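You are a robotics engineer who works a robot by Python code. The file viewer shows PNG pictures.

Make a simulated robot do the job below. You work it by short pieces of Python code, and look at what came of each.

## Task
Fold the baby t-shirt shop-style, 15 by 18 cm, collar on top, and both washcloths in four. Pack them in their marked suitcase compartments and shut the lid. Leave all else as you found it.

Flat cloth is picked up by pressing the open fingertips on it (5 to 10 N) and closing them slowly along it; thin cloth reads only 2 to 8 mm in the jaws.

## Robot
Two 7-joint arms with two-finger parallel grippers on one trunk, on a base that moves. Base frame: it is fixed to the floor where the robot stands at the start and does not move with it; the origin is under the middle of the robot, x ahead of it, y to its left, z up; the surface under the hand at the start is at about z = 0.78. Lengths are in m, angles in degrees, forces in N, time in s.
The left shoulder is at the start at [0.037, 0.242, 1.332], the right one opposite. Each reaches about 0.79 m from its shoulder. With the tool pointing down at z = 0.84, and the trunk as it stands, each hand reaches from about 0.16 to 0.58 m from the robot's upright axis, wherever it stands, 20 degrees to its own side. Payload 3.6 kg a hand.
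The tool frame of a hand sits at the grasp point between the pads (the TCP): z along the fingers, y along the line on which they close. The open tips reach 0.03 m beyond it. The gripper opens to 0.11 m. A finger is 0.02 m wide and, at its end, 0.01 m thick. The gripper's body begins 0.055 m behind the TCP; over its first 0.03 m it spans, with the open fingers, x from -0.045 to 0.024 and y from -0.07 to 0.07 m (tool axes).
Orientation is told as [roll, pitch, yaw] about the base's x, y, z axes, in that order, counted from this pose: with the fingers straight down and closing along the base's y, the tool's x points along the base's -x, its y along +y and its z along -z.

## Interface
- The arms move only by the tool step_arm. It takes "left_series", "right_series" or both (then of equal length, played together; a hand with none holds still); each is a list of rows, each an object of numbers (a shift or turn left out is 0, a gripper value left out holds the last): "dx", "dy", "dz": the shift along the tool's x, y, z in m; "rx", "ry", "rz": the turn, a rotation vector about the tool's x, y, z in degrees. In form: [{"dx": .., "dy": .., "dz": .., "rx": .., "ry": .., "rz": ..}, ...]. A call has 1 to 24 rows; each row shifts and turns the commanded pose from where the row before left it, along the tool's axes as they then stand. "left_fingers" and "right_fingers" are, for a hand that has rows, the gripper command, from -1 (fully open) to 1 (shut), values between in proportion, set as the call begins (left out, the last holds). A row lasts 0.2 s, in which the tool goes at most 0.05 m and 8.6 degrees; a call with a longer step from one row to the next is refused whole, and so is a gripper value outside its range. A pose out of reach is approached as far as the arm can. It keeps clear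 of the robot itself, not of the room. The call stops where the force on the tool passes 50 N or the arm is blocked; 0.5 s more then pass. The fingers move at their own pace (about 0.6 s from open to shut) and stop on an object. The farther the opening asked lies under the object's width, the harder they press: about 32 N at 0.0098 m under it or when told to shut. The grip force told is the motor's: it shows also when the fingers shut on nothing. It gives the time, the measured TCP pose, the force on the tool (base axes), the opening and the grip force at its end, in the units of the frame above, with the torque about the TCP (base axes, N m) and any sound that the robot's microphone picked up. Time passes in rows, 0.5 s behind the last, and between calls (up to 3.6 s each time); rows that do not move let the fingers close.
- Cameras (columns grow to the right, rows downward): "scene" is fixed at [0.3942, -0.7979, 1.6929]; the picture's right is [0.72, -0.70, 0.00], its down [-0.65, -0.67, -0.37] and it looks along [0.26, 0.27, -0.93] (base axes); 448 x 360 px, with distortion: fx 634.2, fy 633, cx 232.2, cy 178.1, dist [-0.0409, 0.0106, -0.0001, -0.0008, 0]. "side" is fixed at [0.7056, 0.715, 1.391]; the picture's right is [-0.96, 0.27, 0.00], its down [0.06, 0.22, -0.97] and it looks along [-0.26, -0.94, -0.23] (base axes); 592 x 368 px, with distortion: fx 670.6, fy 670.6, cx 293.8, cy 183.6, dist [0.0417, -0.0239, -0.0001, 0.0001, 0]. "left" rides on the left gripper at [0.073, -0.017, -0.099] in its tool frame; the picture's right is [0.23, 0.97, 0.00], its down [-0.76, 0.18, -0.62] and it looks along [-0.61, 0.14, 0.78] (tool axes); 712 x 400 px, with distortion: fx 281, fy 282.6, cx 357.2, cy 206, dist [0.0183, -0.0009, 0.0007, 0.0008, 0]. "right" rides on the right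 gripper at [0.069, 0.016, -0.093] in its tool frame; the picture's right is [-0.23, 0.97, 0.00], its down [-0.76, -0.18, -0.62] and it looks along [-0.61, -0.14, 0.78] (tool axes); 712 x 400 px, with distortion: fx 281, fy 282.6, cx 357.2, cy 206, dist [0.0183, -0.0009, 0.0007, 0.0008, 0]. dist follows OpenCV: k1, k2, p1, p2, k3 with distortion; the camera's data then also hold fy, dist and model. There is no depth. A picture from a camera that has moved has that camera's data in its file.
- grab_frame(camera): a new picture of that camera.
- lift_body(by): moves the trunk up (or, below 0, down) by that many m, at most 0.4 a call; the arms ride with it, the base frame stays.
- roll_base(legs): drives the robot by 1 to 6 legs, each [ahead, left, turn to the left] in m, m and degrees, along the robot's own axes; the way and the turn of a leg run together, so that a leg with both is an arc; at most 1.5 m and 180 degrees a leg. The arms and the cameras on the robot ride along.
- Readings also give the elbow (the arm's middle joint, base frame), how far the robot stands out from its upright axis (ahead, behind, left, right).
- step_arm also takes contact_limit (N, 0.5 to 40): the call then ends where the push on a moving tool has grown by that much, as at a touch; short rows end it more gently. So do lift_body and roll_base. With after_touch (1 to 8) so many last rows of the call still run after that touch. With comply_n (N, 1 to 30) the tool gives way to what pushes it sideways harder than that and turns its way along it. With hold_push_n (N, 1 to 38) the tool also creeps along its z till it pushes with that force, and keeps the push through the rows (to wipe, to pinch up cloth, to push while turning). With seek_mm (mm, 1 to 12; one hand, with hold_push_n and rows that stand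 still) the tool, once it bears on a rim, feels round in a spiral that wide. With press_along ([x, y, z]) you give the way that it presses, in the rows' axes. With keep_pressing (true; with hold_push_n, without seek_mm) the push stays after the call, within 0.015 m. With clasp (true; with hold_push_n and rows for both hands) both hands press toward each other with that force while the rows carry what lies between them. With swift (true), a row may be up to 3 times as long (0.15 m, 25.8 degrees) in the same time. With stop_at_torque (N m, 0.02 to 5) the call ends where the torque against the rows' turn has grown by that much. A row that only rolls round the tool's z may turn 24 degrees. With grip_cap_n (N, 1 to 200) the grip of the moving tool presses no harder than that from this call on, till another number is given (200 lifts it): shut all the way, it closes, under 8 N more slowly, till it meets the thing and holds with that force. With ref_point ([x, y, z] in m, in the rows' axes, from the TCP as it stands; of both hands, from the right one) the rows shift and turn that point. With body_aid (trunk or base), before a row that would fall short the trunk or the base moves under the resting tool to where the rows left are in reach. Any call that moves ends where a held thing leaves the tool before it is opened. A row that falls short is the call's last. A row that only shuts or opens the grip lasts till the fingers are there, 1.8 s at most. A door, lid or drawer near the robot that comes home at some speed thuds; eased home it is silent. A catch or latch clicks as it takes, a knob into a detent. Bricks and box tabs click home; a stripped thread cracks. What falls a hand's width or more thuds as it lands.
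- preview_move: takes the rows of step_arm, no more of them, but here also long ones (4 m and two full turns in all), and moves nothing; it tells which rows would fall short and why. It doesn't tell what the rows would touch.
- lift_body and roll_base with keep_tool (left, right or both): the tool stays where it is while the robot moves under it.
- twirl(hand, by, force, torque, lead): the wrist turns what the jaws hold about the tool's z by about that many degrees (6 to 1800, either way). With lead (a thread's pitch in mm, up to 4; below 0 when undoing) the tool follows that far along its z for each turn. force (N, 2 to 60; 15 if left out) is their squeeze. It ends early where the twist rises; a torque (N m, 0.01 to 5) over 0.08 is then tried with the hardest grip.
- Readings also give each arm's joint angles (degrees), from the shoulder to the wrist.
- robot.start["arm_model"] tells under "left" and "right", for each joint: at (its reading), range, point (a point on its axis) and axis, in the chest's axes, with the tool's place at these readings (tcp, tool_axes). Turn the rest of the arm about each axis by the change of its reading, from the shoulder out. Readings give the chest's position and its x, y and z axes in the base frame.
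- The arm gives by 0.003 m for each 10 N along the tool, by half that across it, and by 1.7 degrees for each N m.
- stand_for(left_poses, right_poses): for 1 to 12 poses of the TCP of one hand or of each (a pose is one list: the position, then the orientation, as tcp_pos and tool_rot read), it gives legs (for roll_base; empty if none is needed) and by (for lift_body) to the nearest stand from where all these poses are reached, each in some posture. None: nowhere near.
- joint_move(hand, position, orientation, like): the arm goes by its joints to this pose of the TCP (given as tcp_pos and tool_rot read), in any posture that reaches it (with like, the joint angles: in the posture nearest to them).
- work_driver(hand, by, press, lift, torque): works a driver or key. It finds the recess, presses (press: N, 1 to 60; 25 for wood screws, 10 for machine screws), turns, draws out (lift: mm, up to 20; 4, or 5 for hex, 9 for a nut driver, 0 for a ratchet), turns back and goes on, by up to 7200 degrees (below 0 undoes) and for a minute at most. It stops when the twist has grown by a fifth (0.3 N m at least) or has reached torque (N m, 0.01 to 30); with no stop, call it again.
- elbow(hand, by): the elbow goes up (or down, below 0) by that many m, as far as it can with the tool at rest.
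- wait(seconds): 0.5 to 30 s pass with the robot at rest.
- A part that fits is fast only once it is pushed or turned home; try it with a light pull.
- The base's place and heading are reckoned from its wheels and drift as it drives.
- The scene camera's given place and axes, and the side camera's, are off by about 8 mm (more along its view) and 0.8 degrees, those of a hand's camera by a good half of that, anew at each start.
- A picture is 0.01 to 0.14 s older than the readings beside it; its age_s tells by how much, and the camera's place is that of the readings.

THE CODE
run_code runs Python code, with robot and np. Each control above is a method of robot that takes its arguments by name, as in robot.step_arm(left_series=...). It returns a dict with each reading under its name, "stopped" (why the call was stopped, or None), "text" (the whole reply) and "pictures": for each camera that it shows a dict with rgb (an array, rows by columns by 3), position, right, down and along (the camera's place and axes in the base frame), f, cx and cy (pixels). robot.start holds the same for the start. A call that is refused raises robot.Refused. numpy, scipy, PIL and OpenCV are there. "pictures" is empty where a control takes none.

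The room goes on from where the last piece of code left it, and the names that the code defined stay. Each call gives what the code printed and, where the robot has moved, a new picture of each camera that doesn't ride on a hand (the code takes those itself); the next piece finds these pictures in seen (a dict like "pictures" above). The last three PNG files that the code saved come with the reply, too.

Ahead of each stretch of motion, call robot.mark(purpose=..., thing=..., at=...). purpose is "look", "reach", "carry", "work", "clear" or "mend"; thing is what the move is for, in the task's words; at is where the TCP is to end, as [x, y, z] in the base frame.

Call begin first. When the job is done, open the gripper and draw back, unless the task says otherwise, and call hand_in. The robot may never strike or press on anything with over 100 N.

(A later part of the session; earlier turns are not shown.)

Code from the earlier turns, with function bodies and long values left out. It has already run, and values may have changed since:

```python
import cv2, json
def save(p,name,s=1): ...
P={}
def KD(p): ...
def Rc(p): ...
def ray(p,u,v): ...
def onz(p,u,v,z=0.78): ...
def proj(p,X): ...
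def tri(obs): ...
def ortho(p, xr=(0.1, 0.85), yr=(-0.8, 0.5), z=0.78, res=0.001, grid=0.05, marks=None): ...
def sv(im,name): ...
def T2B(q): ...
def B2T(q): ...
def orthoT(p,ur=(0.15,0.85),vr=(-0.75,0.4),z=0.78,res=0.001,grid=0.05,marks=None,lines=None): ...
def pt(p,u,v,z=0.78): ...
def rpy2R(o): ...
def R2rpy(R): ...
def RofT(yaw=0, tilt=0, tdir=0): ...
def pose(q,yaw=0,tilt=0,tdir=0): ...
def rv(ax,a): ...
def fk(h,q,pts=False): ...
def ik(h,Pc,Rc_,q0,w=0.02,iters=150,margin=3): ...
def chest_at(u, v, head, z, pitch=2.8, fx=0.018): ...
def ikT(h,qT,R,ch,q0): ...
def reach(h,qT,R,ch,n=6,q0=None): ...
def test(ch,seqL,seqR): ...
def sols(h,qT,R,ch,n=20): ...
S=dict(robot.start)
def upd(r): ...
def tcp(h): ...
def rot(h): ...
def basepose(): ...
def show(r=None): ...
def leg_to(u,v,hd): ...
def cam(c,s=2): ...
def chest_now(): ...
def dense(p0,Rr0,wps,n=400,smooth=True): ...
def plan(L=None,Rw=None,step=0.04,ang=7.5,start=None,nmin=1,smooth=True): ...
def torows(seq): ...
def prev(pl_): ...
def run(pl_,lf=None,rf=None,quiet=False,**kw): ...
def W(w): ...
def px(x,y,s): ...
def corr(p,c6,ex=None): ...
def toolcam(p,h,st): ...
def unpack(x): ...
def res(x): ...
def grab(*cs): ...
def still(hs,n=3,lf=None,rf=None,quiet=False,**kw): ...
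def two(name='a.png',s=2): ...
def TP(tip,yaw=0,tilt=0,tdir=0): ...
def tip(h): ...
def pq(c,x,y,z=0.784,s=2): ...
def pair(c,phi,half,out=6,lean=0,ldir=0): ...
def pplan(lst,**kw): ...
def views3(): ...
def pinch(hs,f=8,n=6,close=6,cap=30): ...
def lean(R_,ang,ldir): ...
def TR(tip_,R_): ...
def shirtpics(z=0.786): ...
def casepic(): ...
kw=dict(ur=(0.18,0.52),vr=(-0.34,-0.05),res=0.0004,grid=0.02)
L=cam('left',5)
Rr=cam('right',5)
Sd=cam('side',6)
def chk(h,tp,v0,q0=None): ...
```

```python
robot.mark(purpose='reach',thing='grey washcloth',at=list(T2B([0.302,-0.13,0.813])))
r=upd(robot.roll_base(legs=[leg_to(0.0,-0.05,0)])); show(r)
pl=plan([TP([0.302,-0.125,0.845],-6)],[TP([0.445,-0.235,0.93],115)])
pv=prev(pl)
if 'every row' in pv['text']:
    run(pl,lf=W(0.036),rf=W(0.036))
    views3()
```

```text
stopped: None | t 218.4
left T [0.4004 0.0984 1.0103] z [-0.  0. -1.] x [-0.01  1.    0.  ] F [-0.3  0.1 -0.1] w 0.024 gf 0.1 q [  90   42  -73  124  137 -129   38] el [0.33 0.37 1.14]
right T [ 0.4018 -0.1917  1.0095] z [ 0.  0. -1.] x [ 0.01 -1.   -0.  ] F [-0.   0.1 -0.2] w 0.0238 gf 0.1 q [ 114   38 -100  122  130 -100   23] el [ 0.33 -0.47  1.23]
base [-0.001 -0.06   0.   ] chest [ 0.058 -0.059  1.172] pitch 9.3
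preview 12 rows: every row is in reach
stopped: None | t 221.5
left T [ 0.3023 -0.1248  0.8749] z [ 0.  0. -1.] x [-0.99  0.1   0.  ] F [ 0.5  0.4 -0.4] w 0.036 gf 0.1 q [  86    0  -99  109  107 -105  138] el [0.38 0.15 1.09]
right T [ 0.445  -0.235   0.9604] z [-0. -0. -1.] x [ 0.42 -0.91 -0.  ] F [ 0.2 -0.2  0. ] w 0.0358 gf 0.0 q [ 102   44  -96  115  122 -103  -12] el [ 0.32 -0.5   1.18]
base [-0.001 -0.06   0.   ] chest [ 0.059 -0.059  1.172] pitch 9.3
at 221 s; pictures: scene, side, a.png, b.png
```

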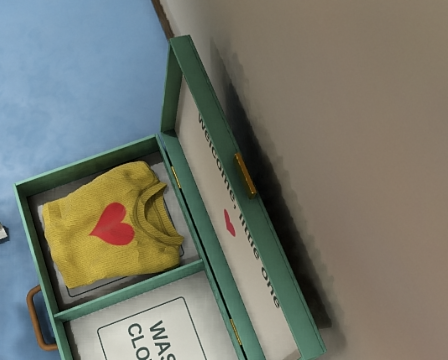

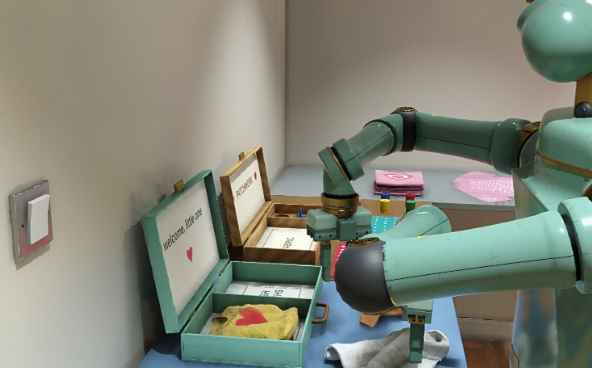

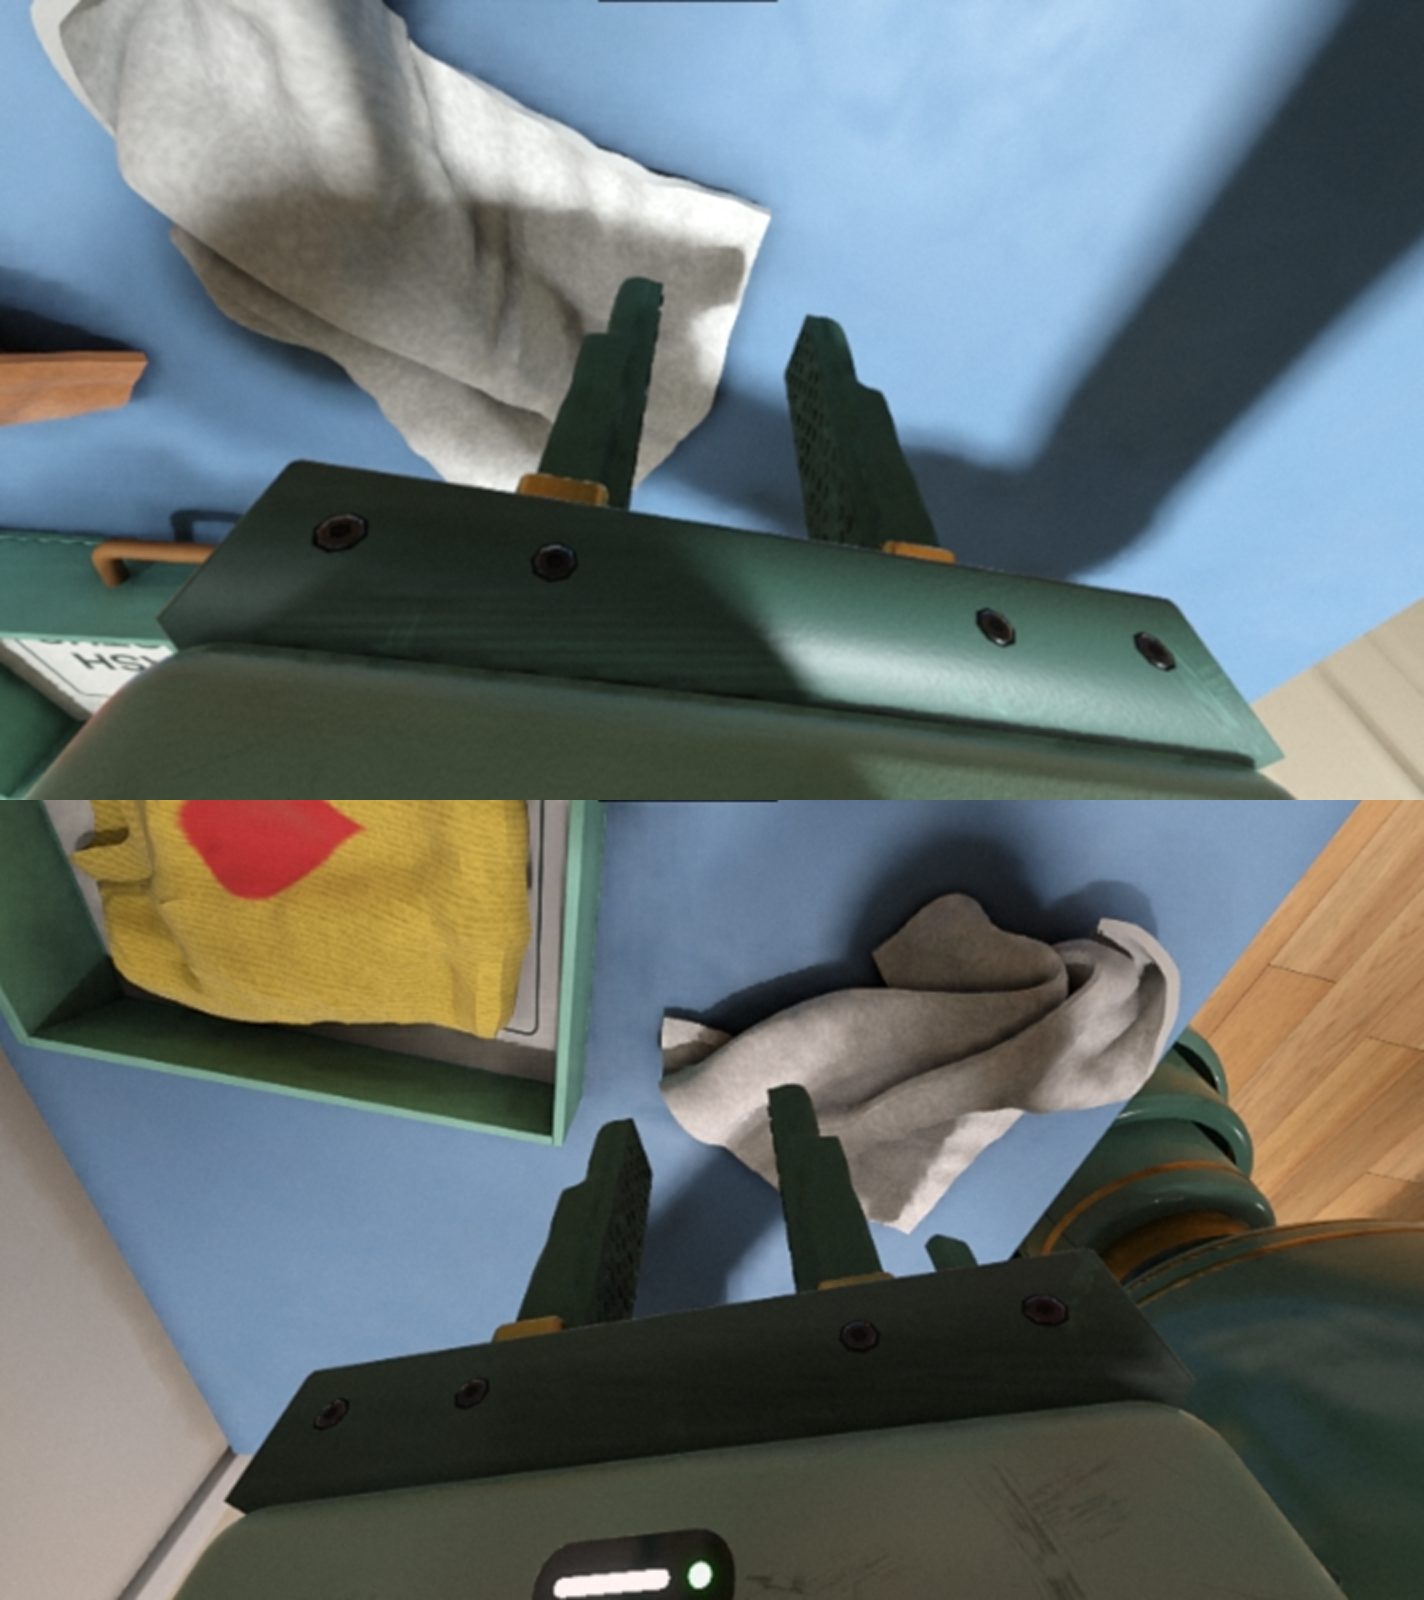

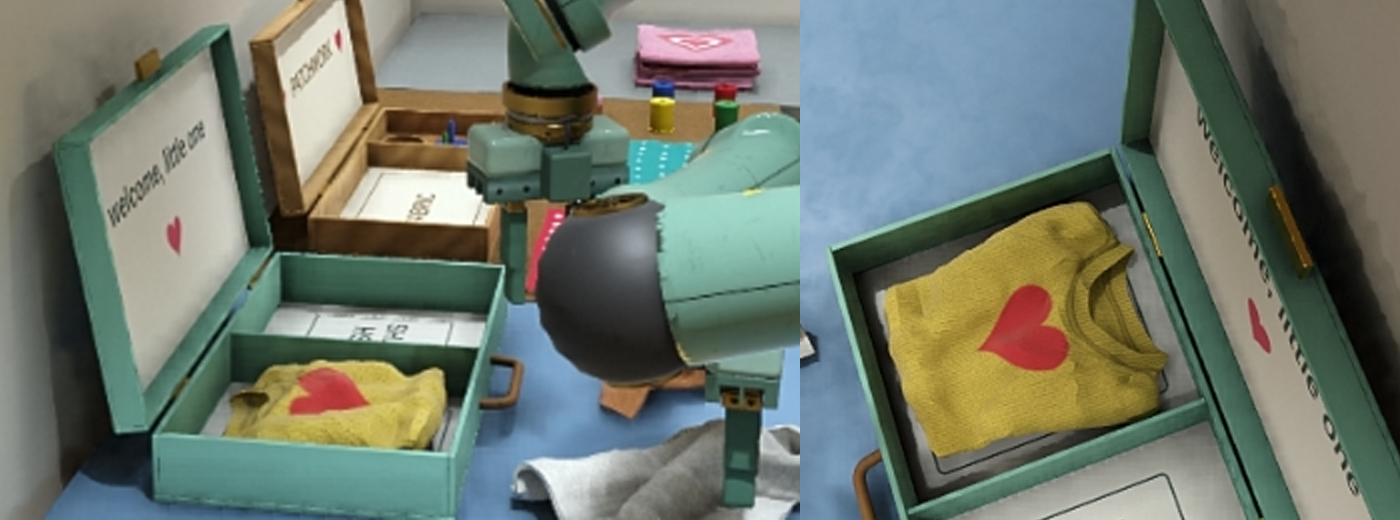

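```python
def tri2(*obs,s=2):
    X,e=tri([(P[c] if isinstance(c,str) else c,*px(x,y,s)) for c,x,y in obs]); return B2T(X).round(4),np.round(e,4)
print('A',tri2(('left',770,210),('right',907,1233-800)),pq('left',770,210),pq('right',907,433))
print('A edge',pq('left',715,400),pq('left',600,148),pq('left',412,45))
print('B',pq('right',664,217),pq('right',661,283,0.80))
kw=dict(ur=(0.18,0.52),vr=(-0.34,-0.05),res=0.0004,grid=0.02)
sv(np.hstack([orthoT(P['left'],z=0.785,**kw),orthoT(P['right'],z=0.785,**kw)]),'a.png')
```

```text
A (array([ 0.2897, -0.1101,  0.7933]), array([0.0029, 0.0029])) [ 0.2909 -0.1113  0.784 ] [ 0.285  -0.1002  0.784 ]
A edge [ 0.3719 -0.1196  0.784 ] [ 0.2789 -0.1677  0.784 ] [ 0.2588 -0.2202  0.784 ]
B [ 0.4636 -0.2094  0.784 ] [ 0.46   -0.1816  0.8   ]
at 221 s; pictures: a.png
```

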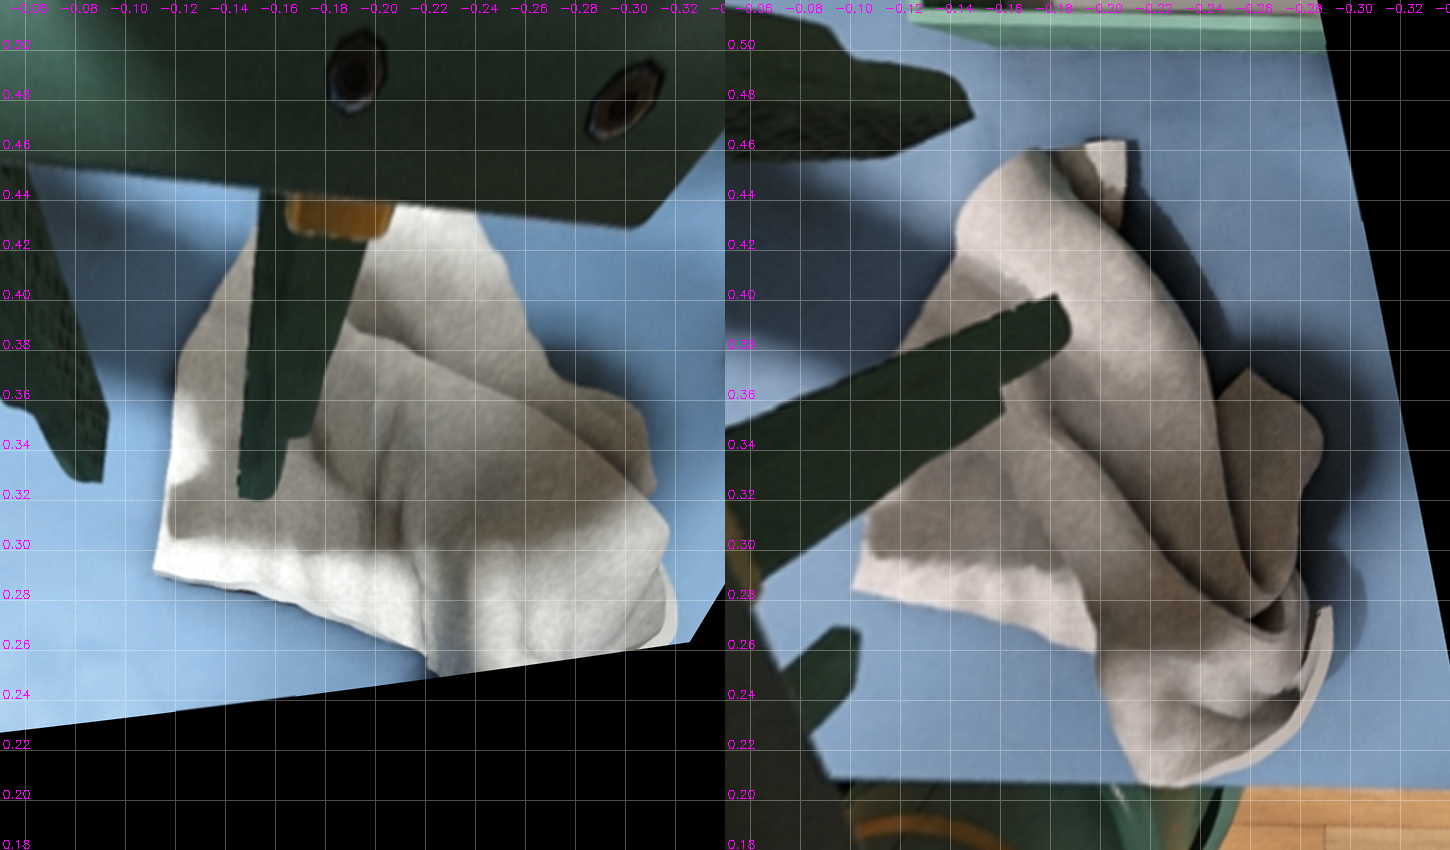

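```python
robot.mark(purpose='reach',thing='grey washcloth corner',at=list(T2B([0.305,-0.135,0.813])))
run(plan([TP([0.305,-0.135,0.794],-6)],None,step=0.025),quiet=True)
pinch(['left'],f=8)
views3()
```

```text
pressed [('left', array([ 0.3046, -0.1349,  0.7839]), 9.2)]
stopped: None | t 230.2
left T [ 0.3043 -0.1357  0.8141] z [ 0.   -0.01 -1.  ] x [-0.99  0.11 -0.  ] F [ 0.6 -1.7  8.2] w 0.0062 gf 5.4 q [  78   -2 -103  102   97 -100  132] el [0.36 0.15 1.05]
right T [ 0.4447 -0.2351  0.9606] z [-0. -0. -1.] x [ 0.42 -0.91  0.  ] F [ 0.1 -0.1  0.1] w 0.0358 gf 0.0 q [ 102   44  -96  115  122 -103  -12] el [ 0.32 -0.5   1.18]
base [-0.001 -0.06   0.   ] chest [ 0.058 -0.059  1.172] pitch 9.3
at 230 s; pictures: scene, side, a.png, b.png
```

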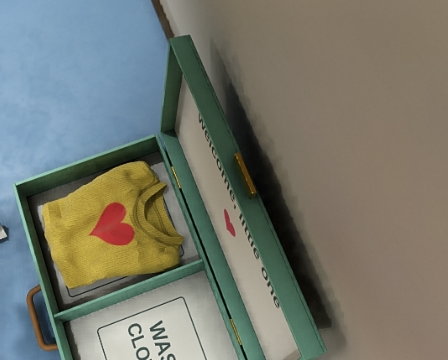

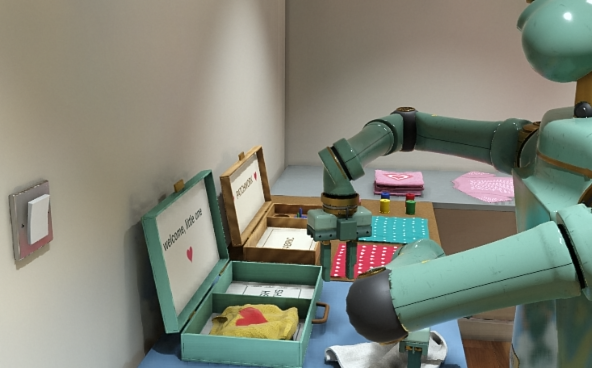

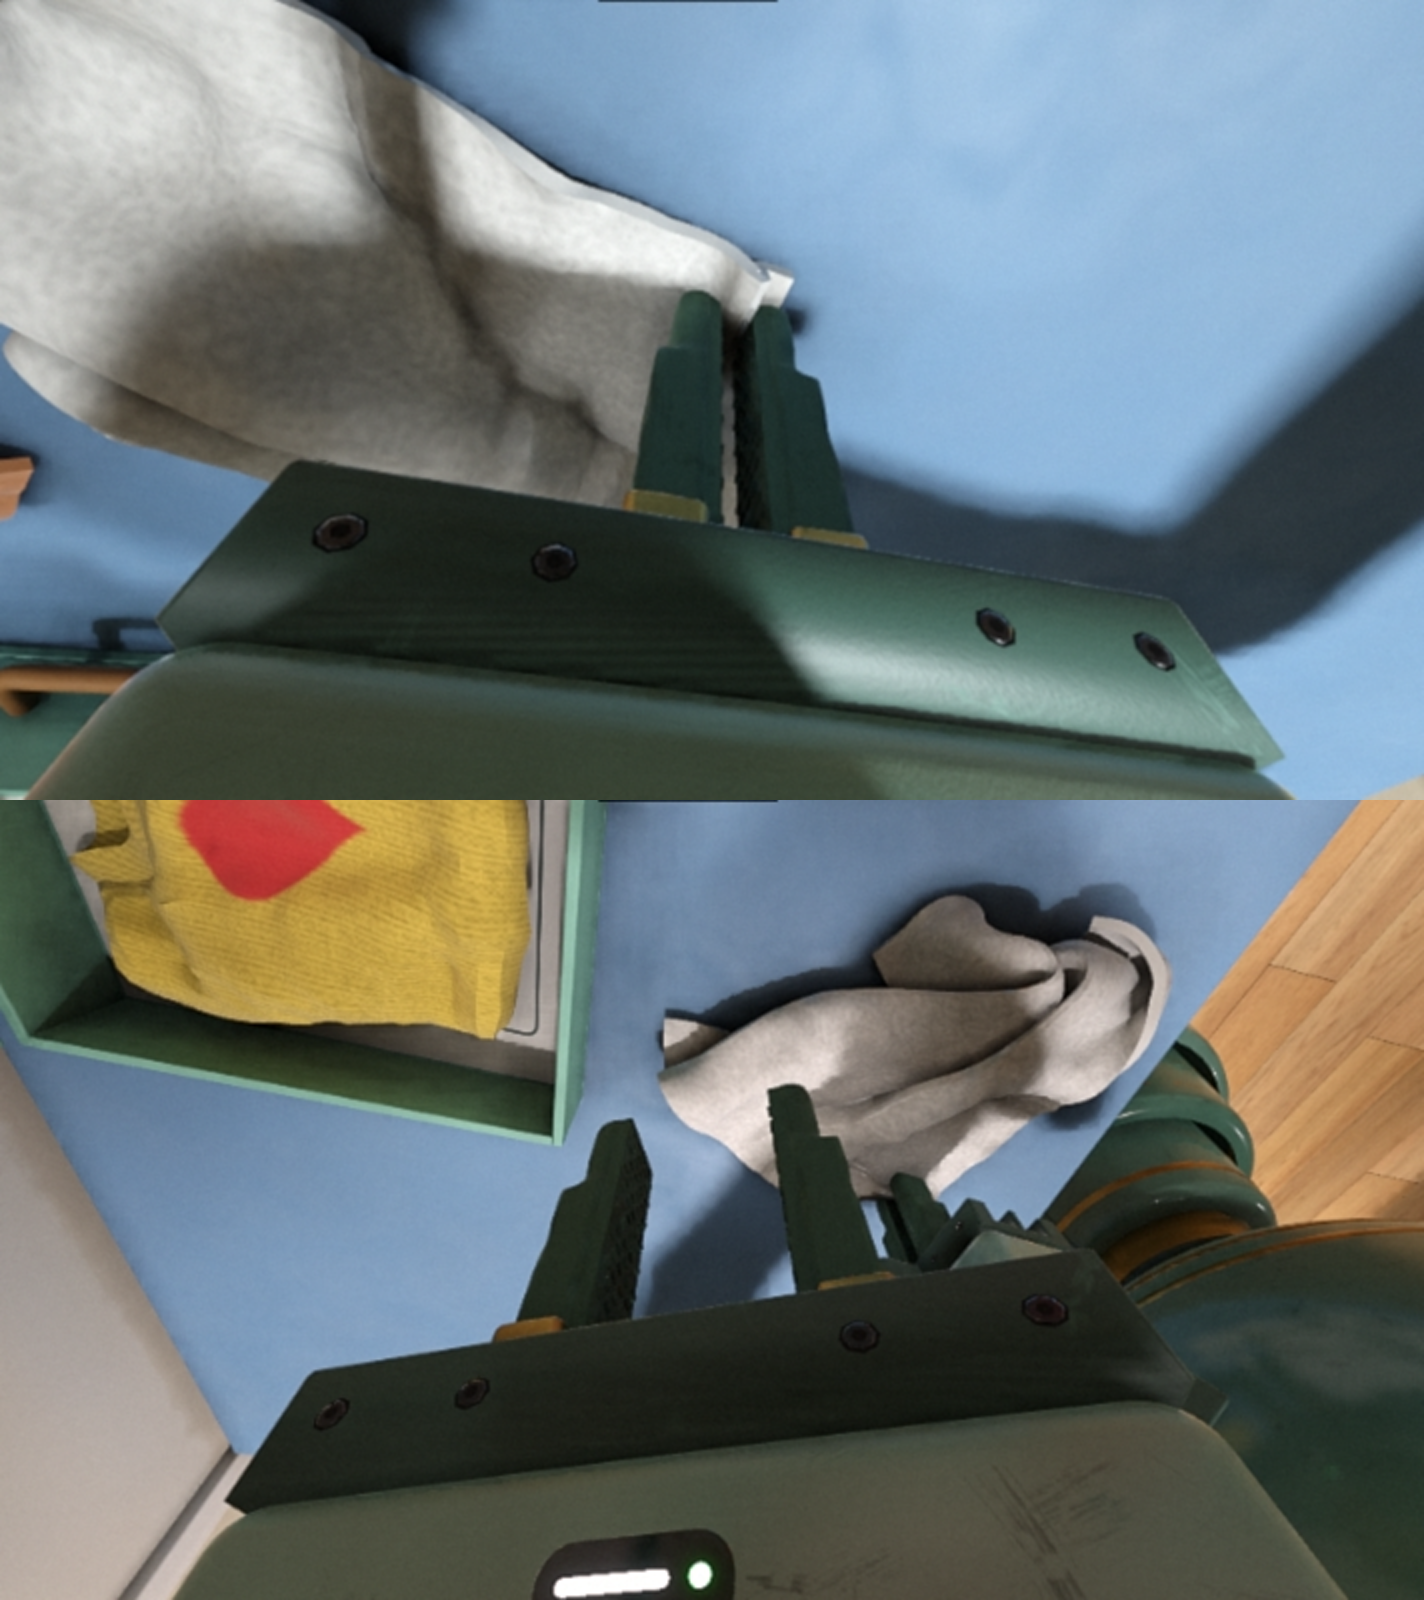

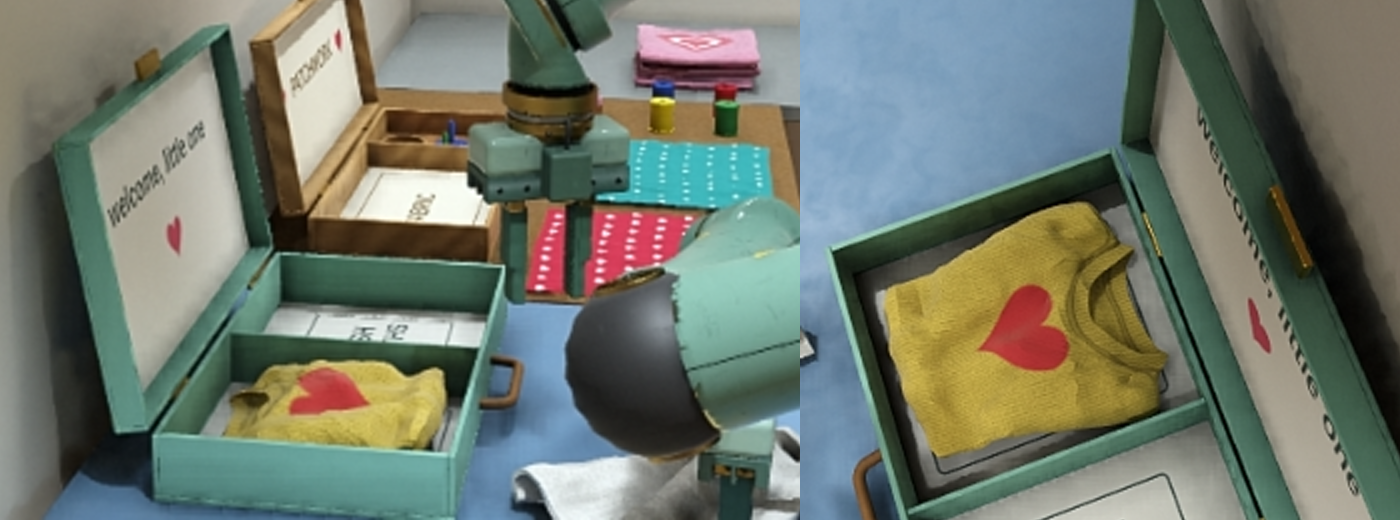

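```python
robot.mark(purpose='work',thing='spread grey washcloth',at=list(T2B([0.28,-0.025,0.84])))
pl=plan([TP([0.30,-0.115,0.805],-14),TP([0.28,-0.025,0.81],-44)],None,step=0.02)
pv=prev(pl)
if 'every row' in pv['text']:
    run(pl,lf=1)
    views3()
```

```text
preview 7 rows: every row is in reach
stopped: None | t 232.0
left T [ 0.2796 -0.024   0.8379] z [-0.  0. -1.] x [-0.72  0.69  0.  ] F [0.4 0.1 0.3] w 0.006 gf 3.9 q [  80   18 -104  126   96 -104  101] el [0.36 0.25 1.06]
right T [ 0.445  -0.2349  0.9605] z [-0. -0. -1.] x [ 0.42 -0.91  0.  ] F [-0.   0.1  0. ] w 0.0358 gf 0.1 q [ 101   44  -96  115  122 -103  -12] el [ 0.32 -0.5   1.18]
base [-0.001 -0.06   0.   ] chest [ 0.059 -0.058  1.173] pitch 9.3
at 232 s; pictures: scene, side, a.png, b.png
```

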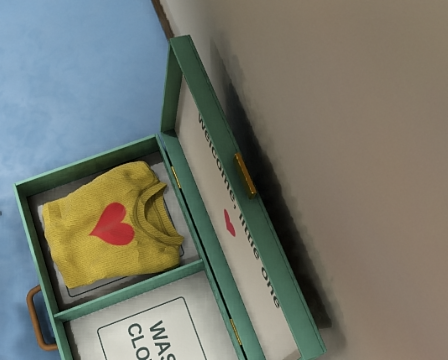

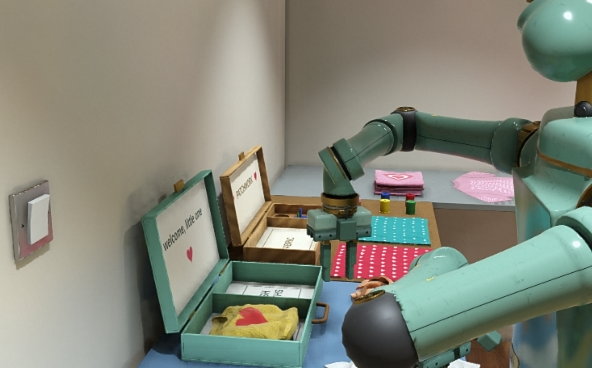

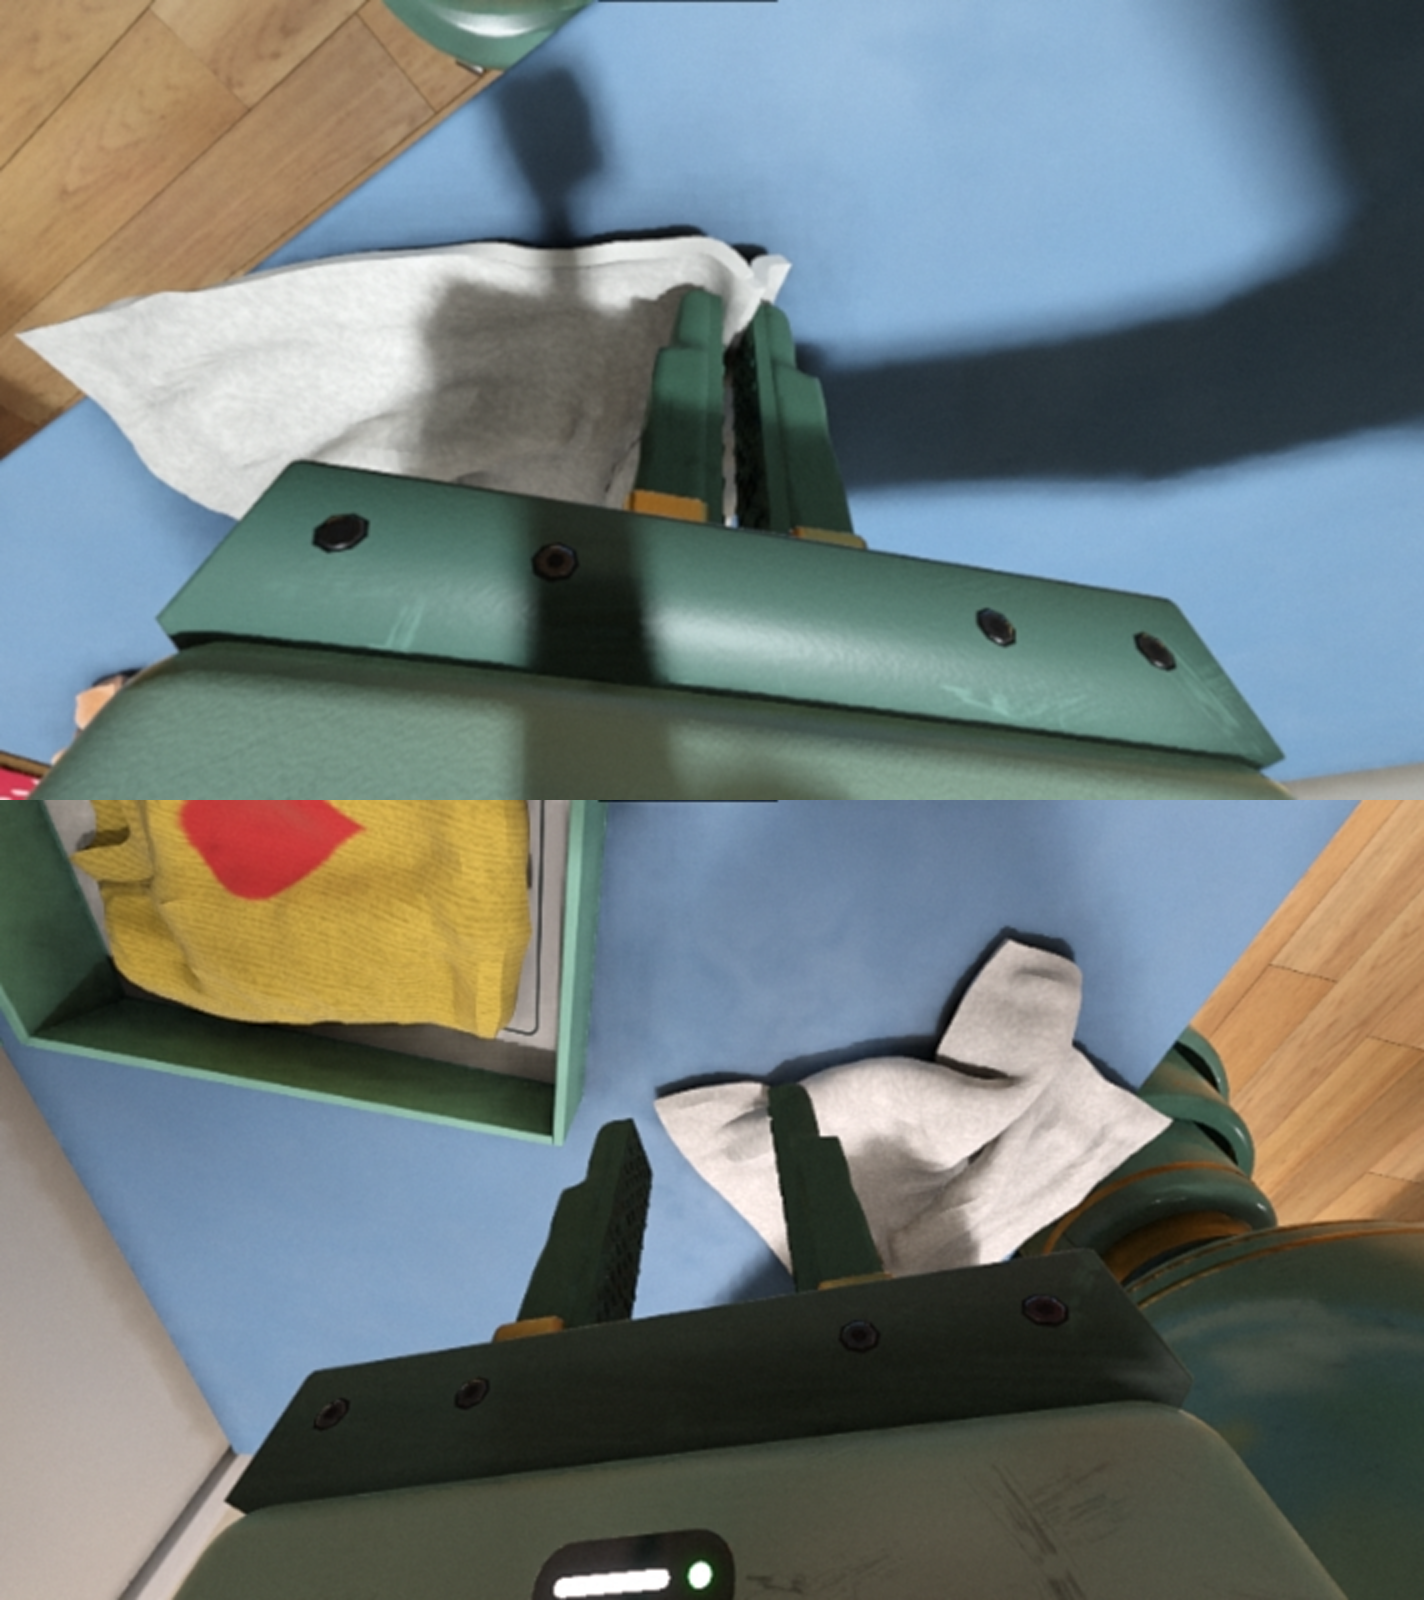

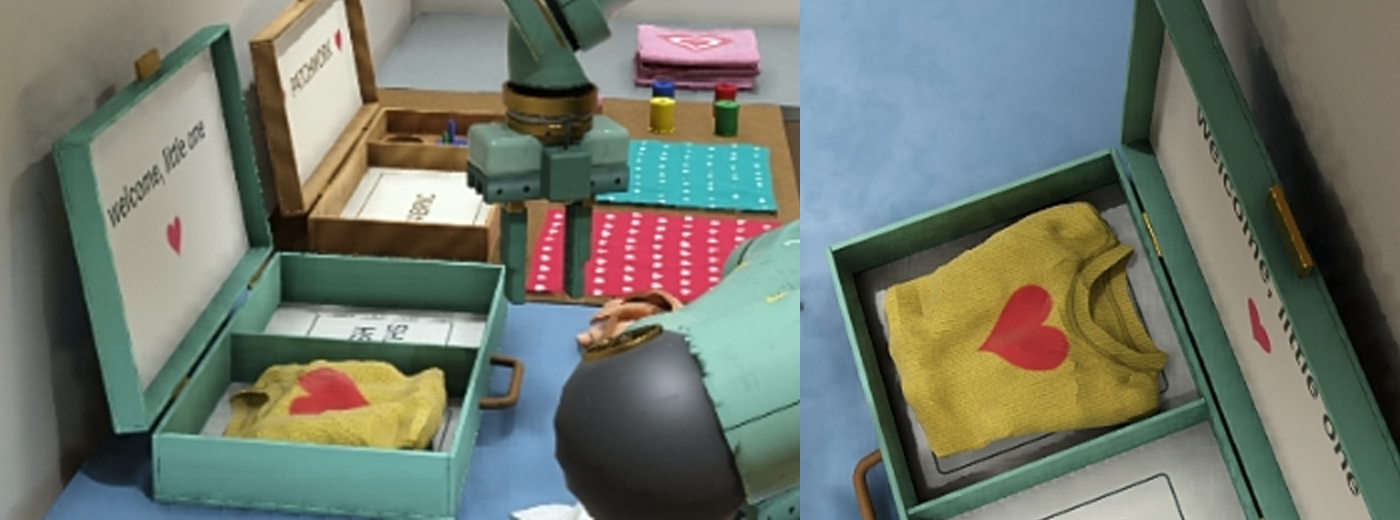

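```python
print('B',pq('right',655,303),pq('right',740,410),pq('right',790,470),pq('right',745,283))
print('D',tri2(('left',17,335),('right',1172,322)),'C',pq('right',1008,138,0.79))
kw=dict(ur=(0.16,0.52),vr=(-0.30,0.02),res=0.0005,grid=0.02)
sv(np.hstack([orthoT(P['left'],z=0.785,**kw),orthoT(P['right'],z=0.785,**kw)]),'a.png')
```

```text
B [ 0.4617 -0.1609  0.784 ] [ 0.3979 -0.0966  0.784 ] [ 0.3513 -0.0516  0.784 ] [ 0.4154 -0.1827  0.784 ]
D (array([ 0.1837, -0.2101,  0.7921]), array([0.0015, 0.0015])) C [ 0.3167 -0.2773  0.79  ]
at 232 s; pictures: a.png
```

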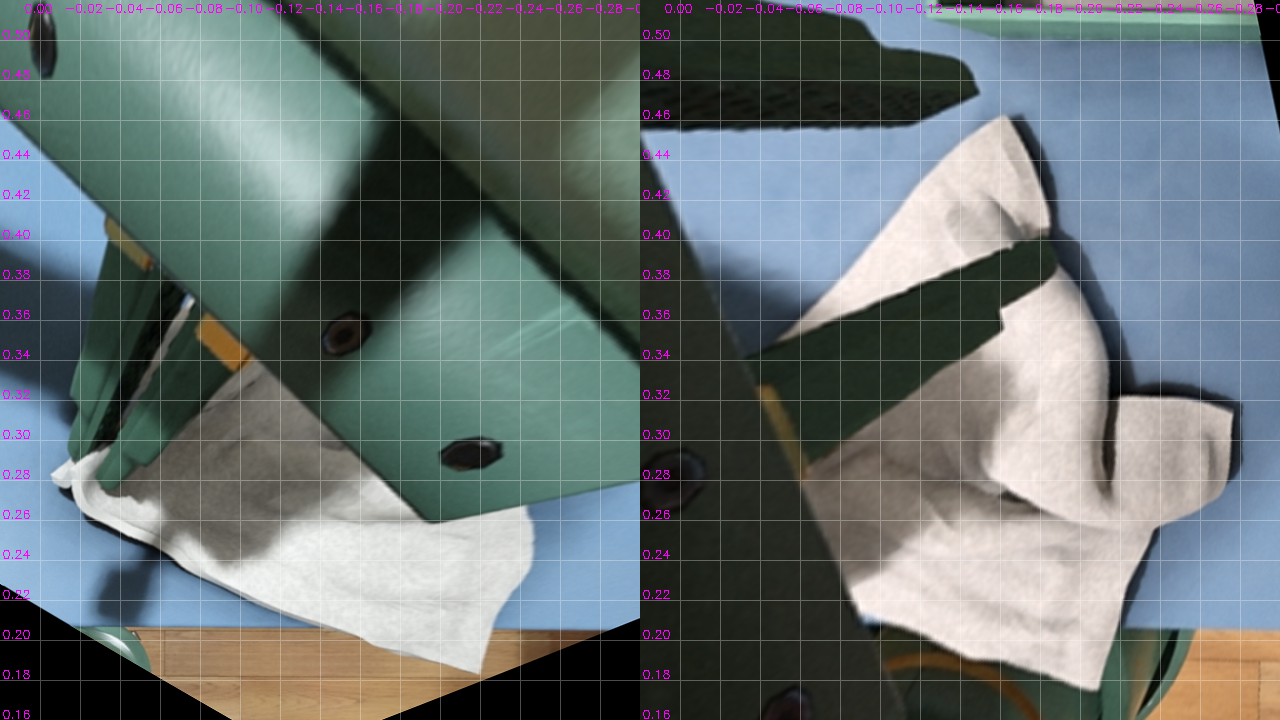

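```python
robot.mark(purpose='reach',thing='grey washcloth second corner',at=list(T2B([0.428,-0.167,0.813])))
pl=plan(None,[TP([0.43,-0.170,0.84],139)])
pv=prev(pl)
if 'every row' in pv['text']:
    run(pl)
    two()
    kw=dict(ur=(0.32,0.52),vr=(-0.26,-0.04),res=0.0003,grid=0.02)
    sv(np.hstack([orthoT(P['right'],z=0.785,**kw),orthoT(P['right'],z=0.795,**kw)]),'b.png')
```

```text
preview 4 rows: every row is in reach
stopped: None | t 233.3
left T [ 0.2799 -0.0248  0.8379] z [-0.  0. -1.] x [-0.72  0.69  0.01] F [0.2 0.5 0.3] w 0.006 gf 4.2 q [  80   17 -104  126   96 -104  101] el [0.36 0.25 1.06]
right T [ 0.4303 -0.1697  0.8696] z [-0. -0. -1.] x [ 0.76 -0.65  0.  ] F [0.  0.  0.1] w 0.0358 gf 0.1 q [ 88  32 -97 110 106 -98 -30] el [ 0.35 -0.44  1.11]
base [-0.001 -0.06   0.   ] chest [ 0.059 -0.058  1.173] pitch 9.3
at 233 s; pictures: scene, side, a.png, b.png
```

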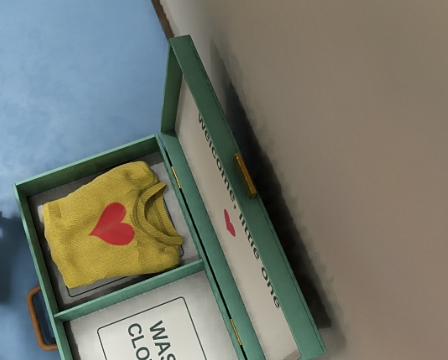

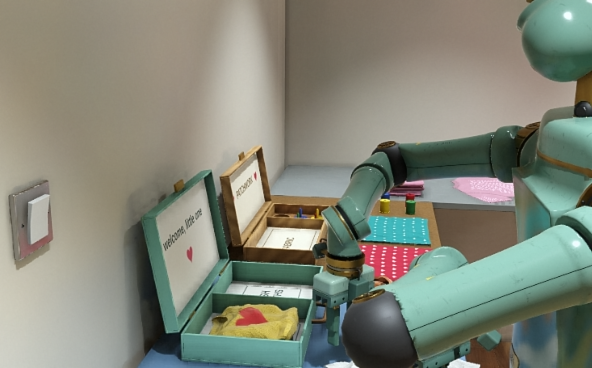

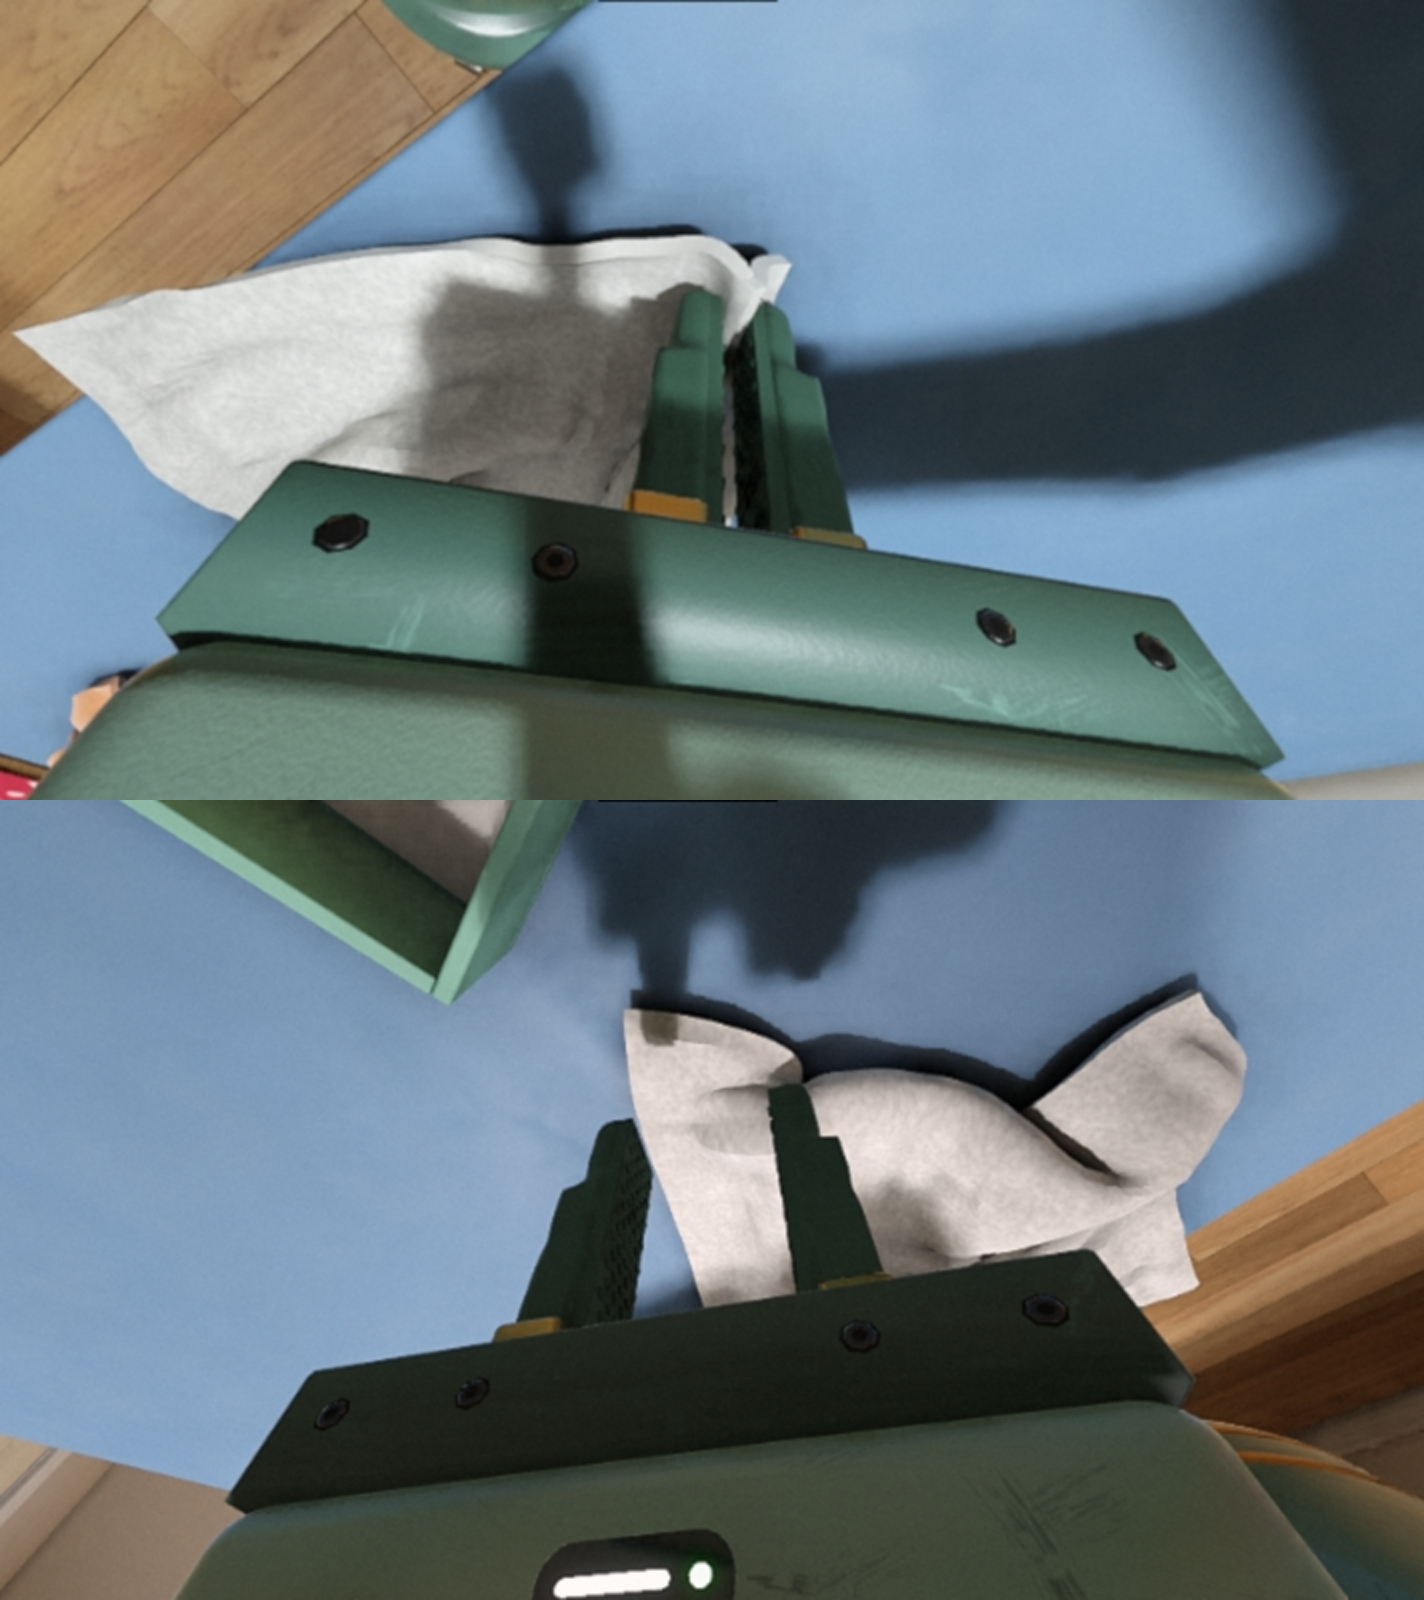

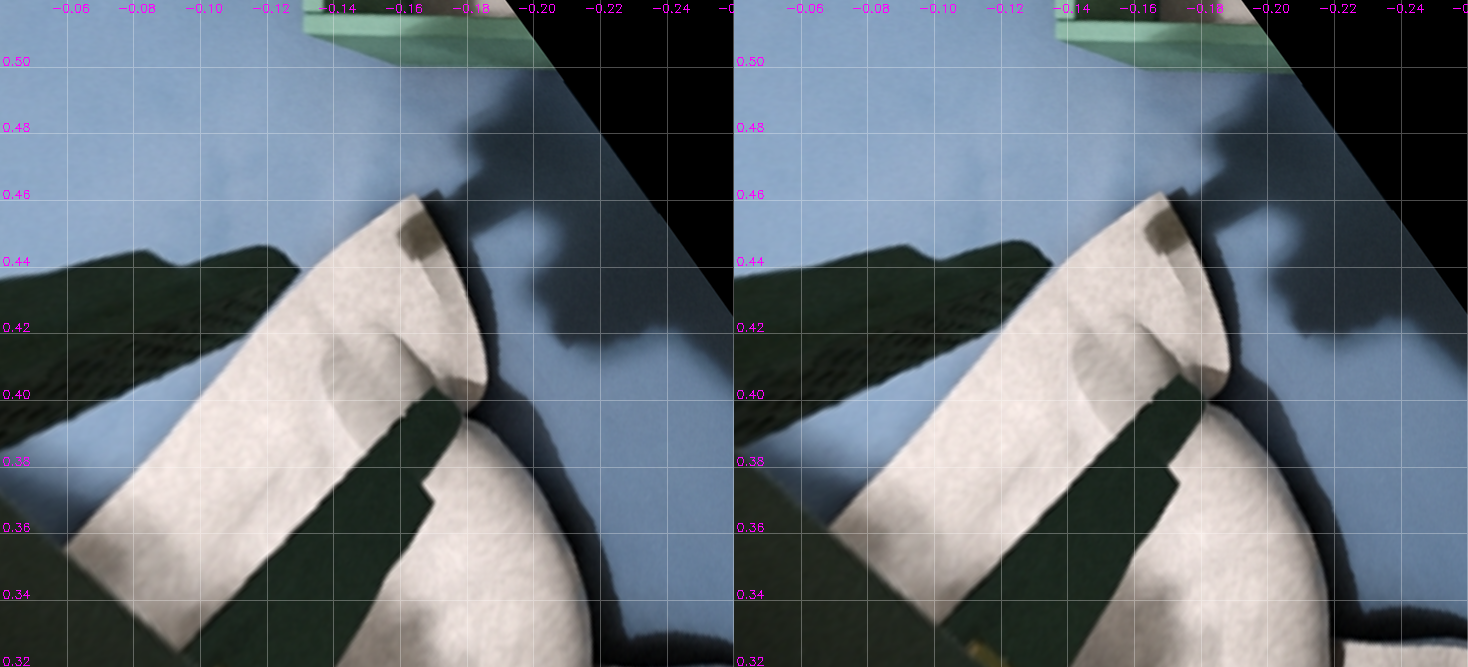

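```python
run(plan(None,[TP([0.433,-0.163,0.794],126)],step=0.025),quiet=True)
pinch(['right'],f=8,n=4,close=4)
two()
```

```text
pressed [('right', array([ 0.4331, -0.1628,  0.7831]), 7.0)]
stopped: None | t 242.0
left T [ 0.2795 -0.0248  0.8379] z [-0.  0. -1.] x [-0.72  0.69  0.01] F [0.5 0.4 0. ] w 0.006 gf 4.7 q [  80   17 -104  126   96 -104  101] el [0.36 0.25 1.06]
right T [ 0.4327 -0.1628  0.8129] z [-0.    0.01 -1.  ] x [ 0.58 -0.81 -0.01] F [-1.6 -1.3  9. ] w 0.0064 gf 4.8 q [ 81  30 -98 104  97 -92 -21] el [ 0.35 -0.43  1.08]
base [-0.001 -0.06   0.   ] chest [ 0.058 -0.059  1.173] pitch 9.2
at 242 s; pictures: scene, side, a.png
```

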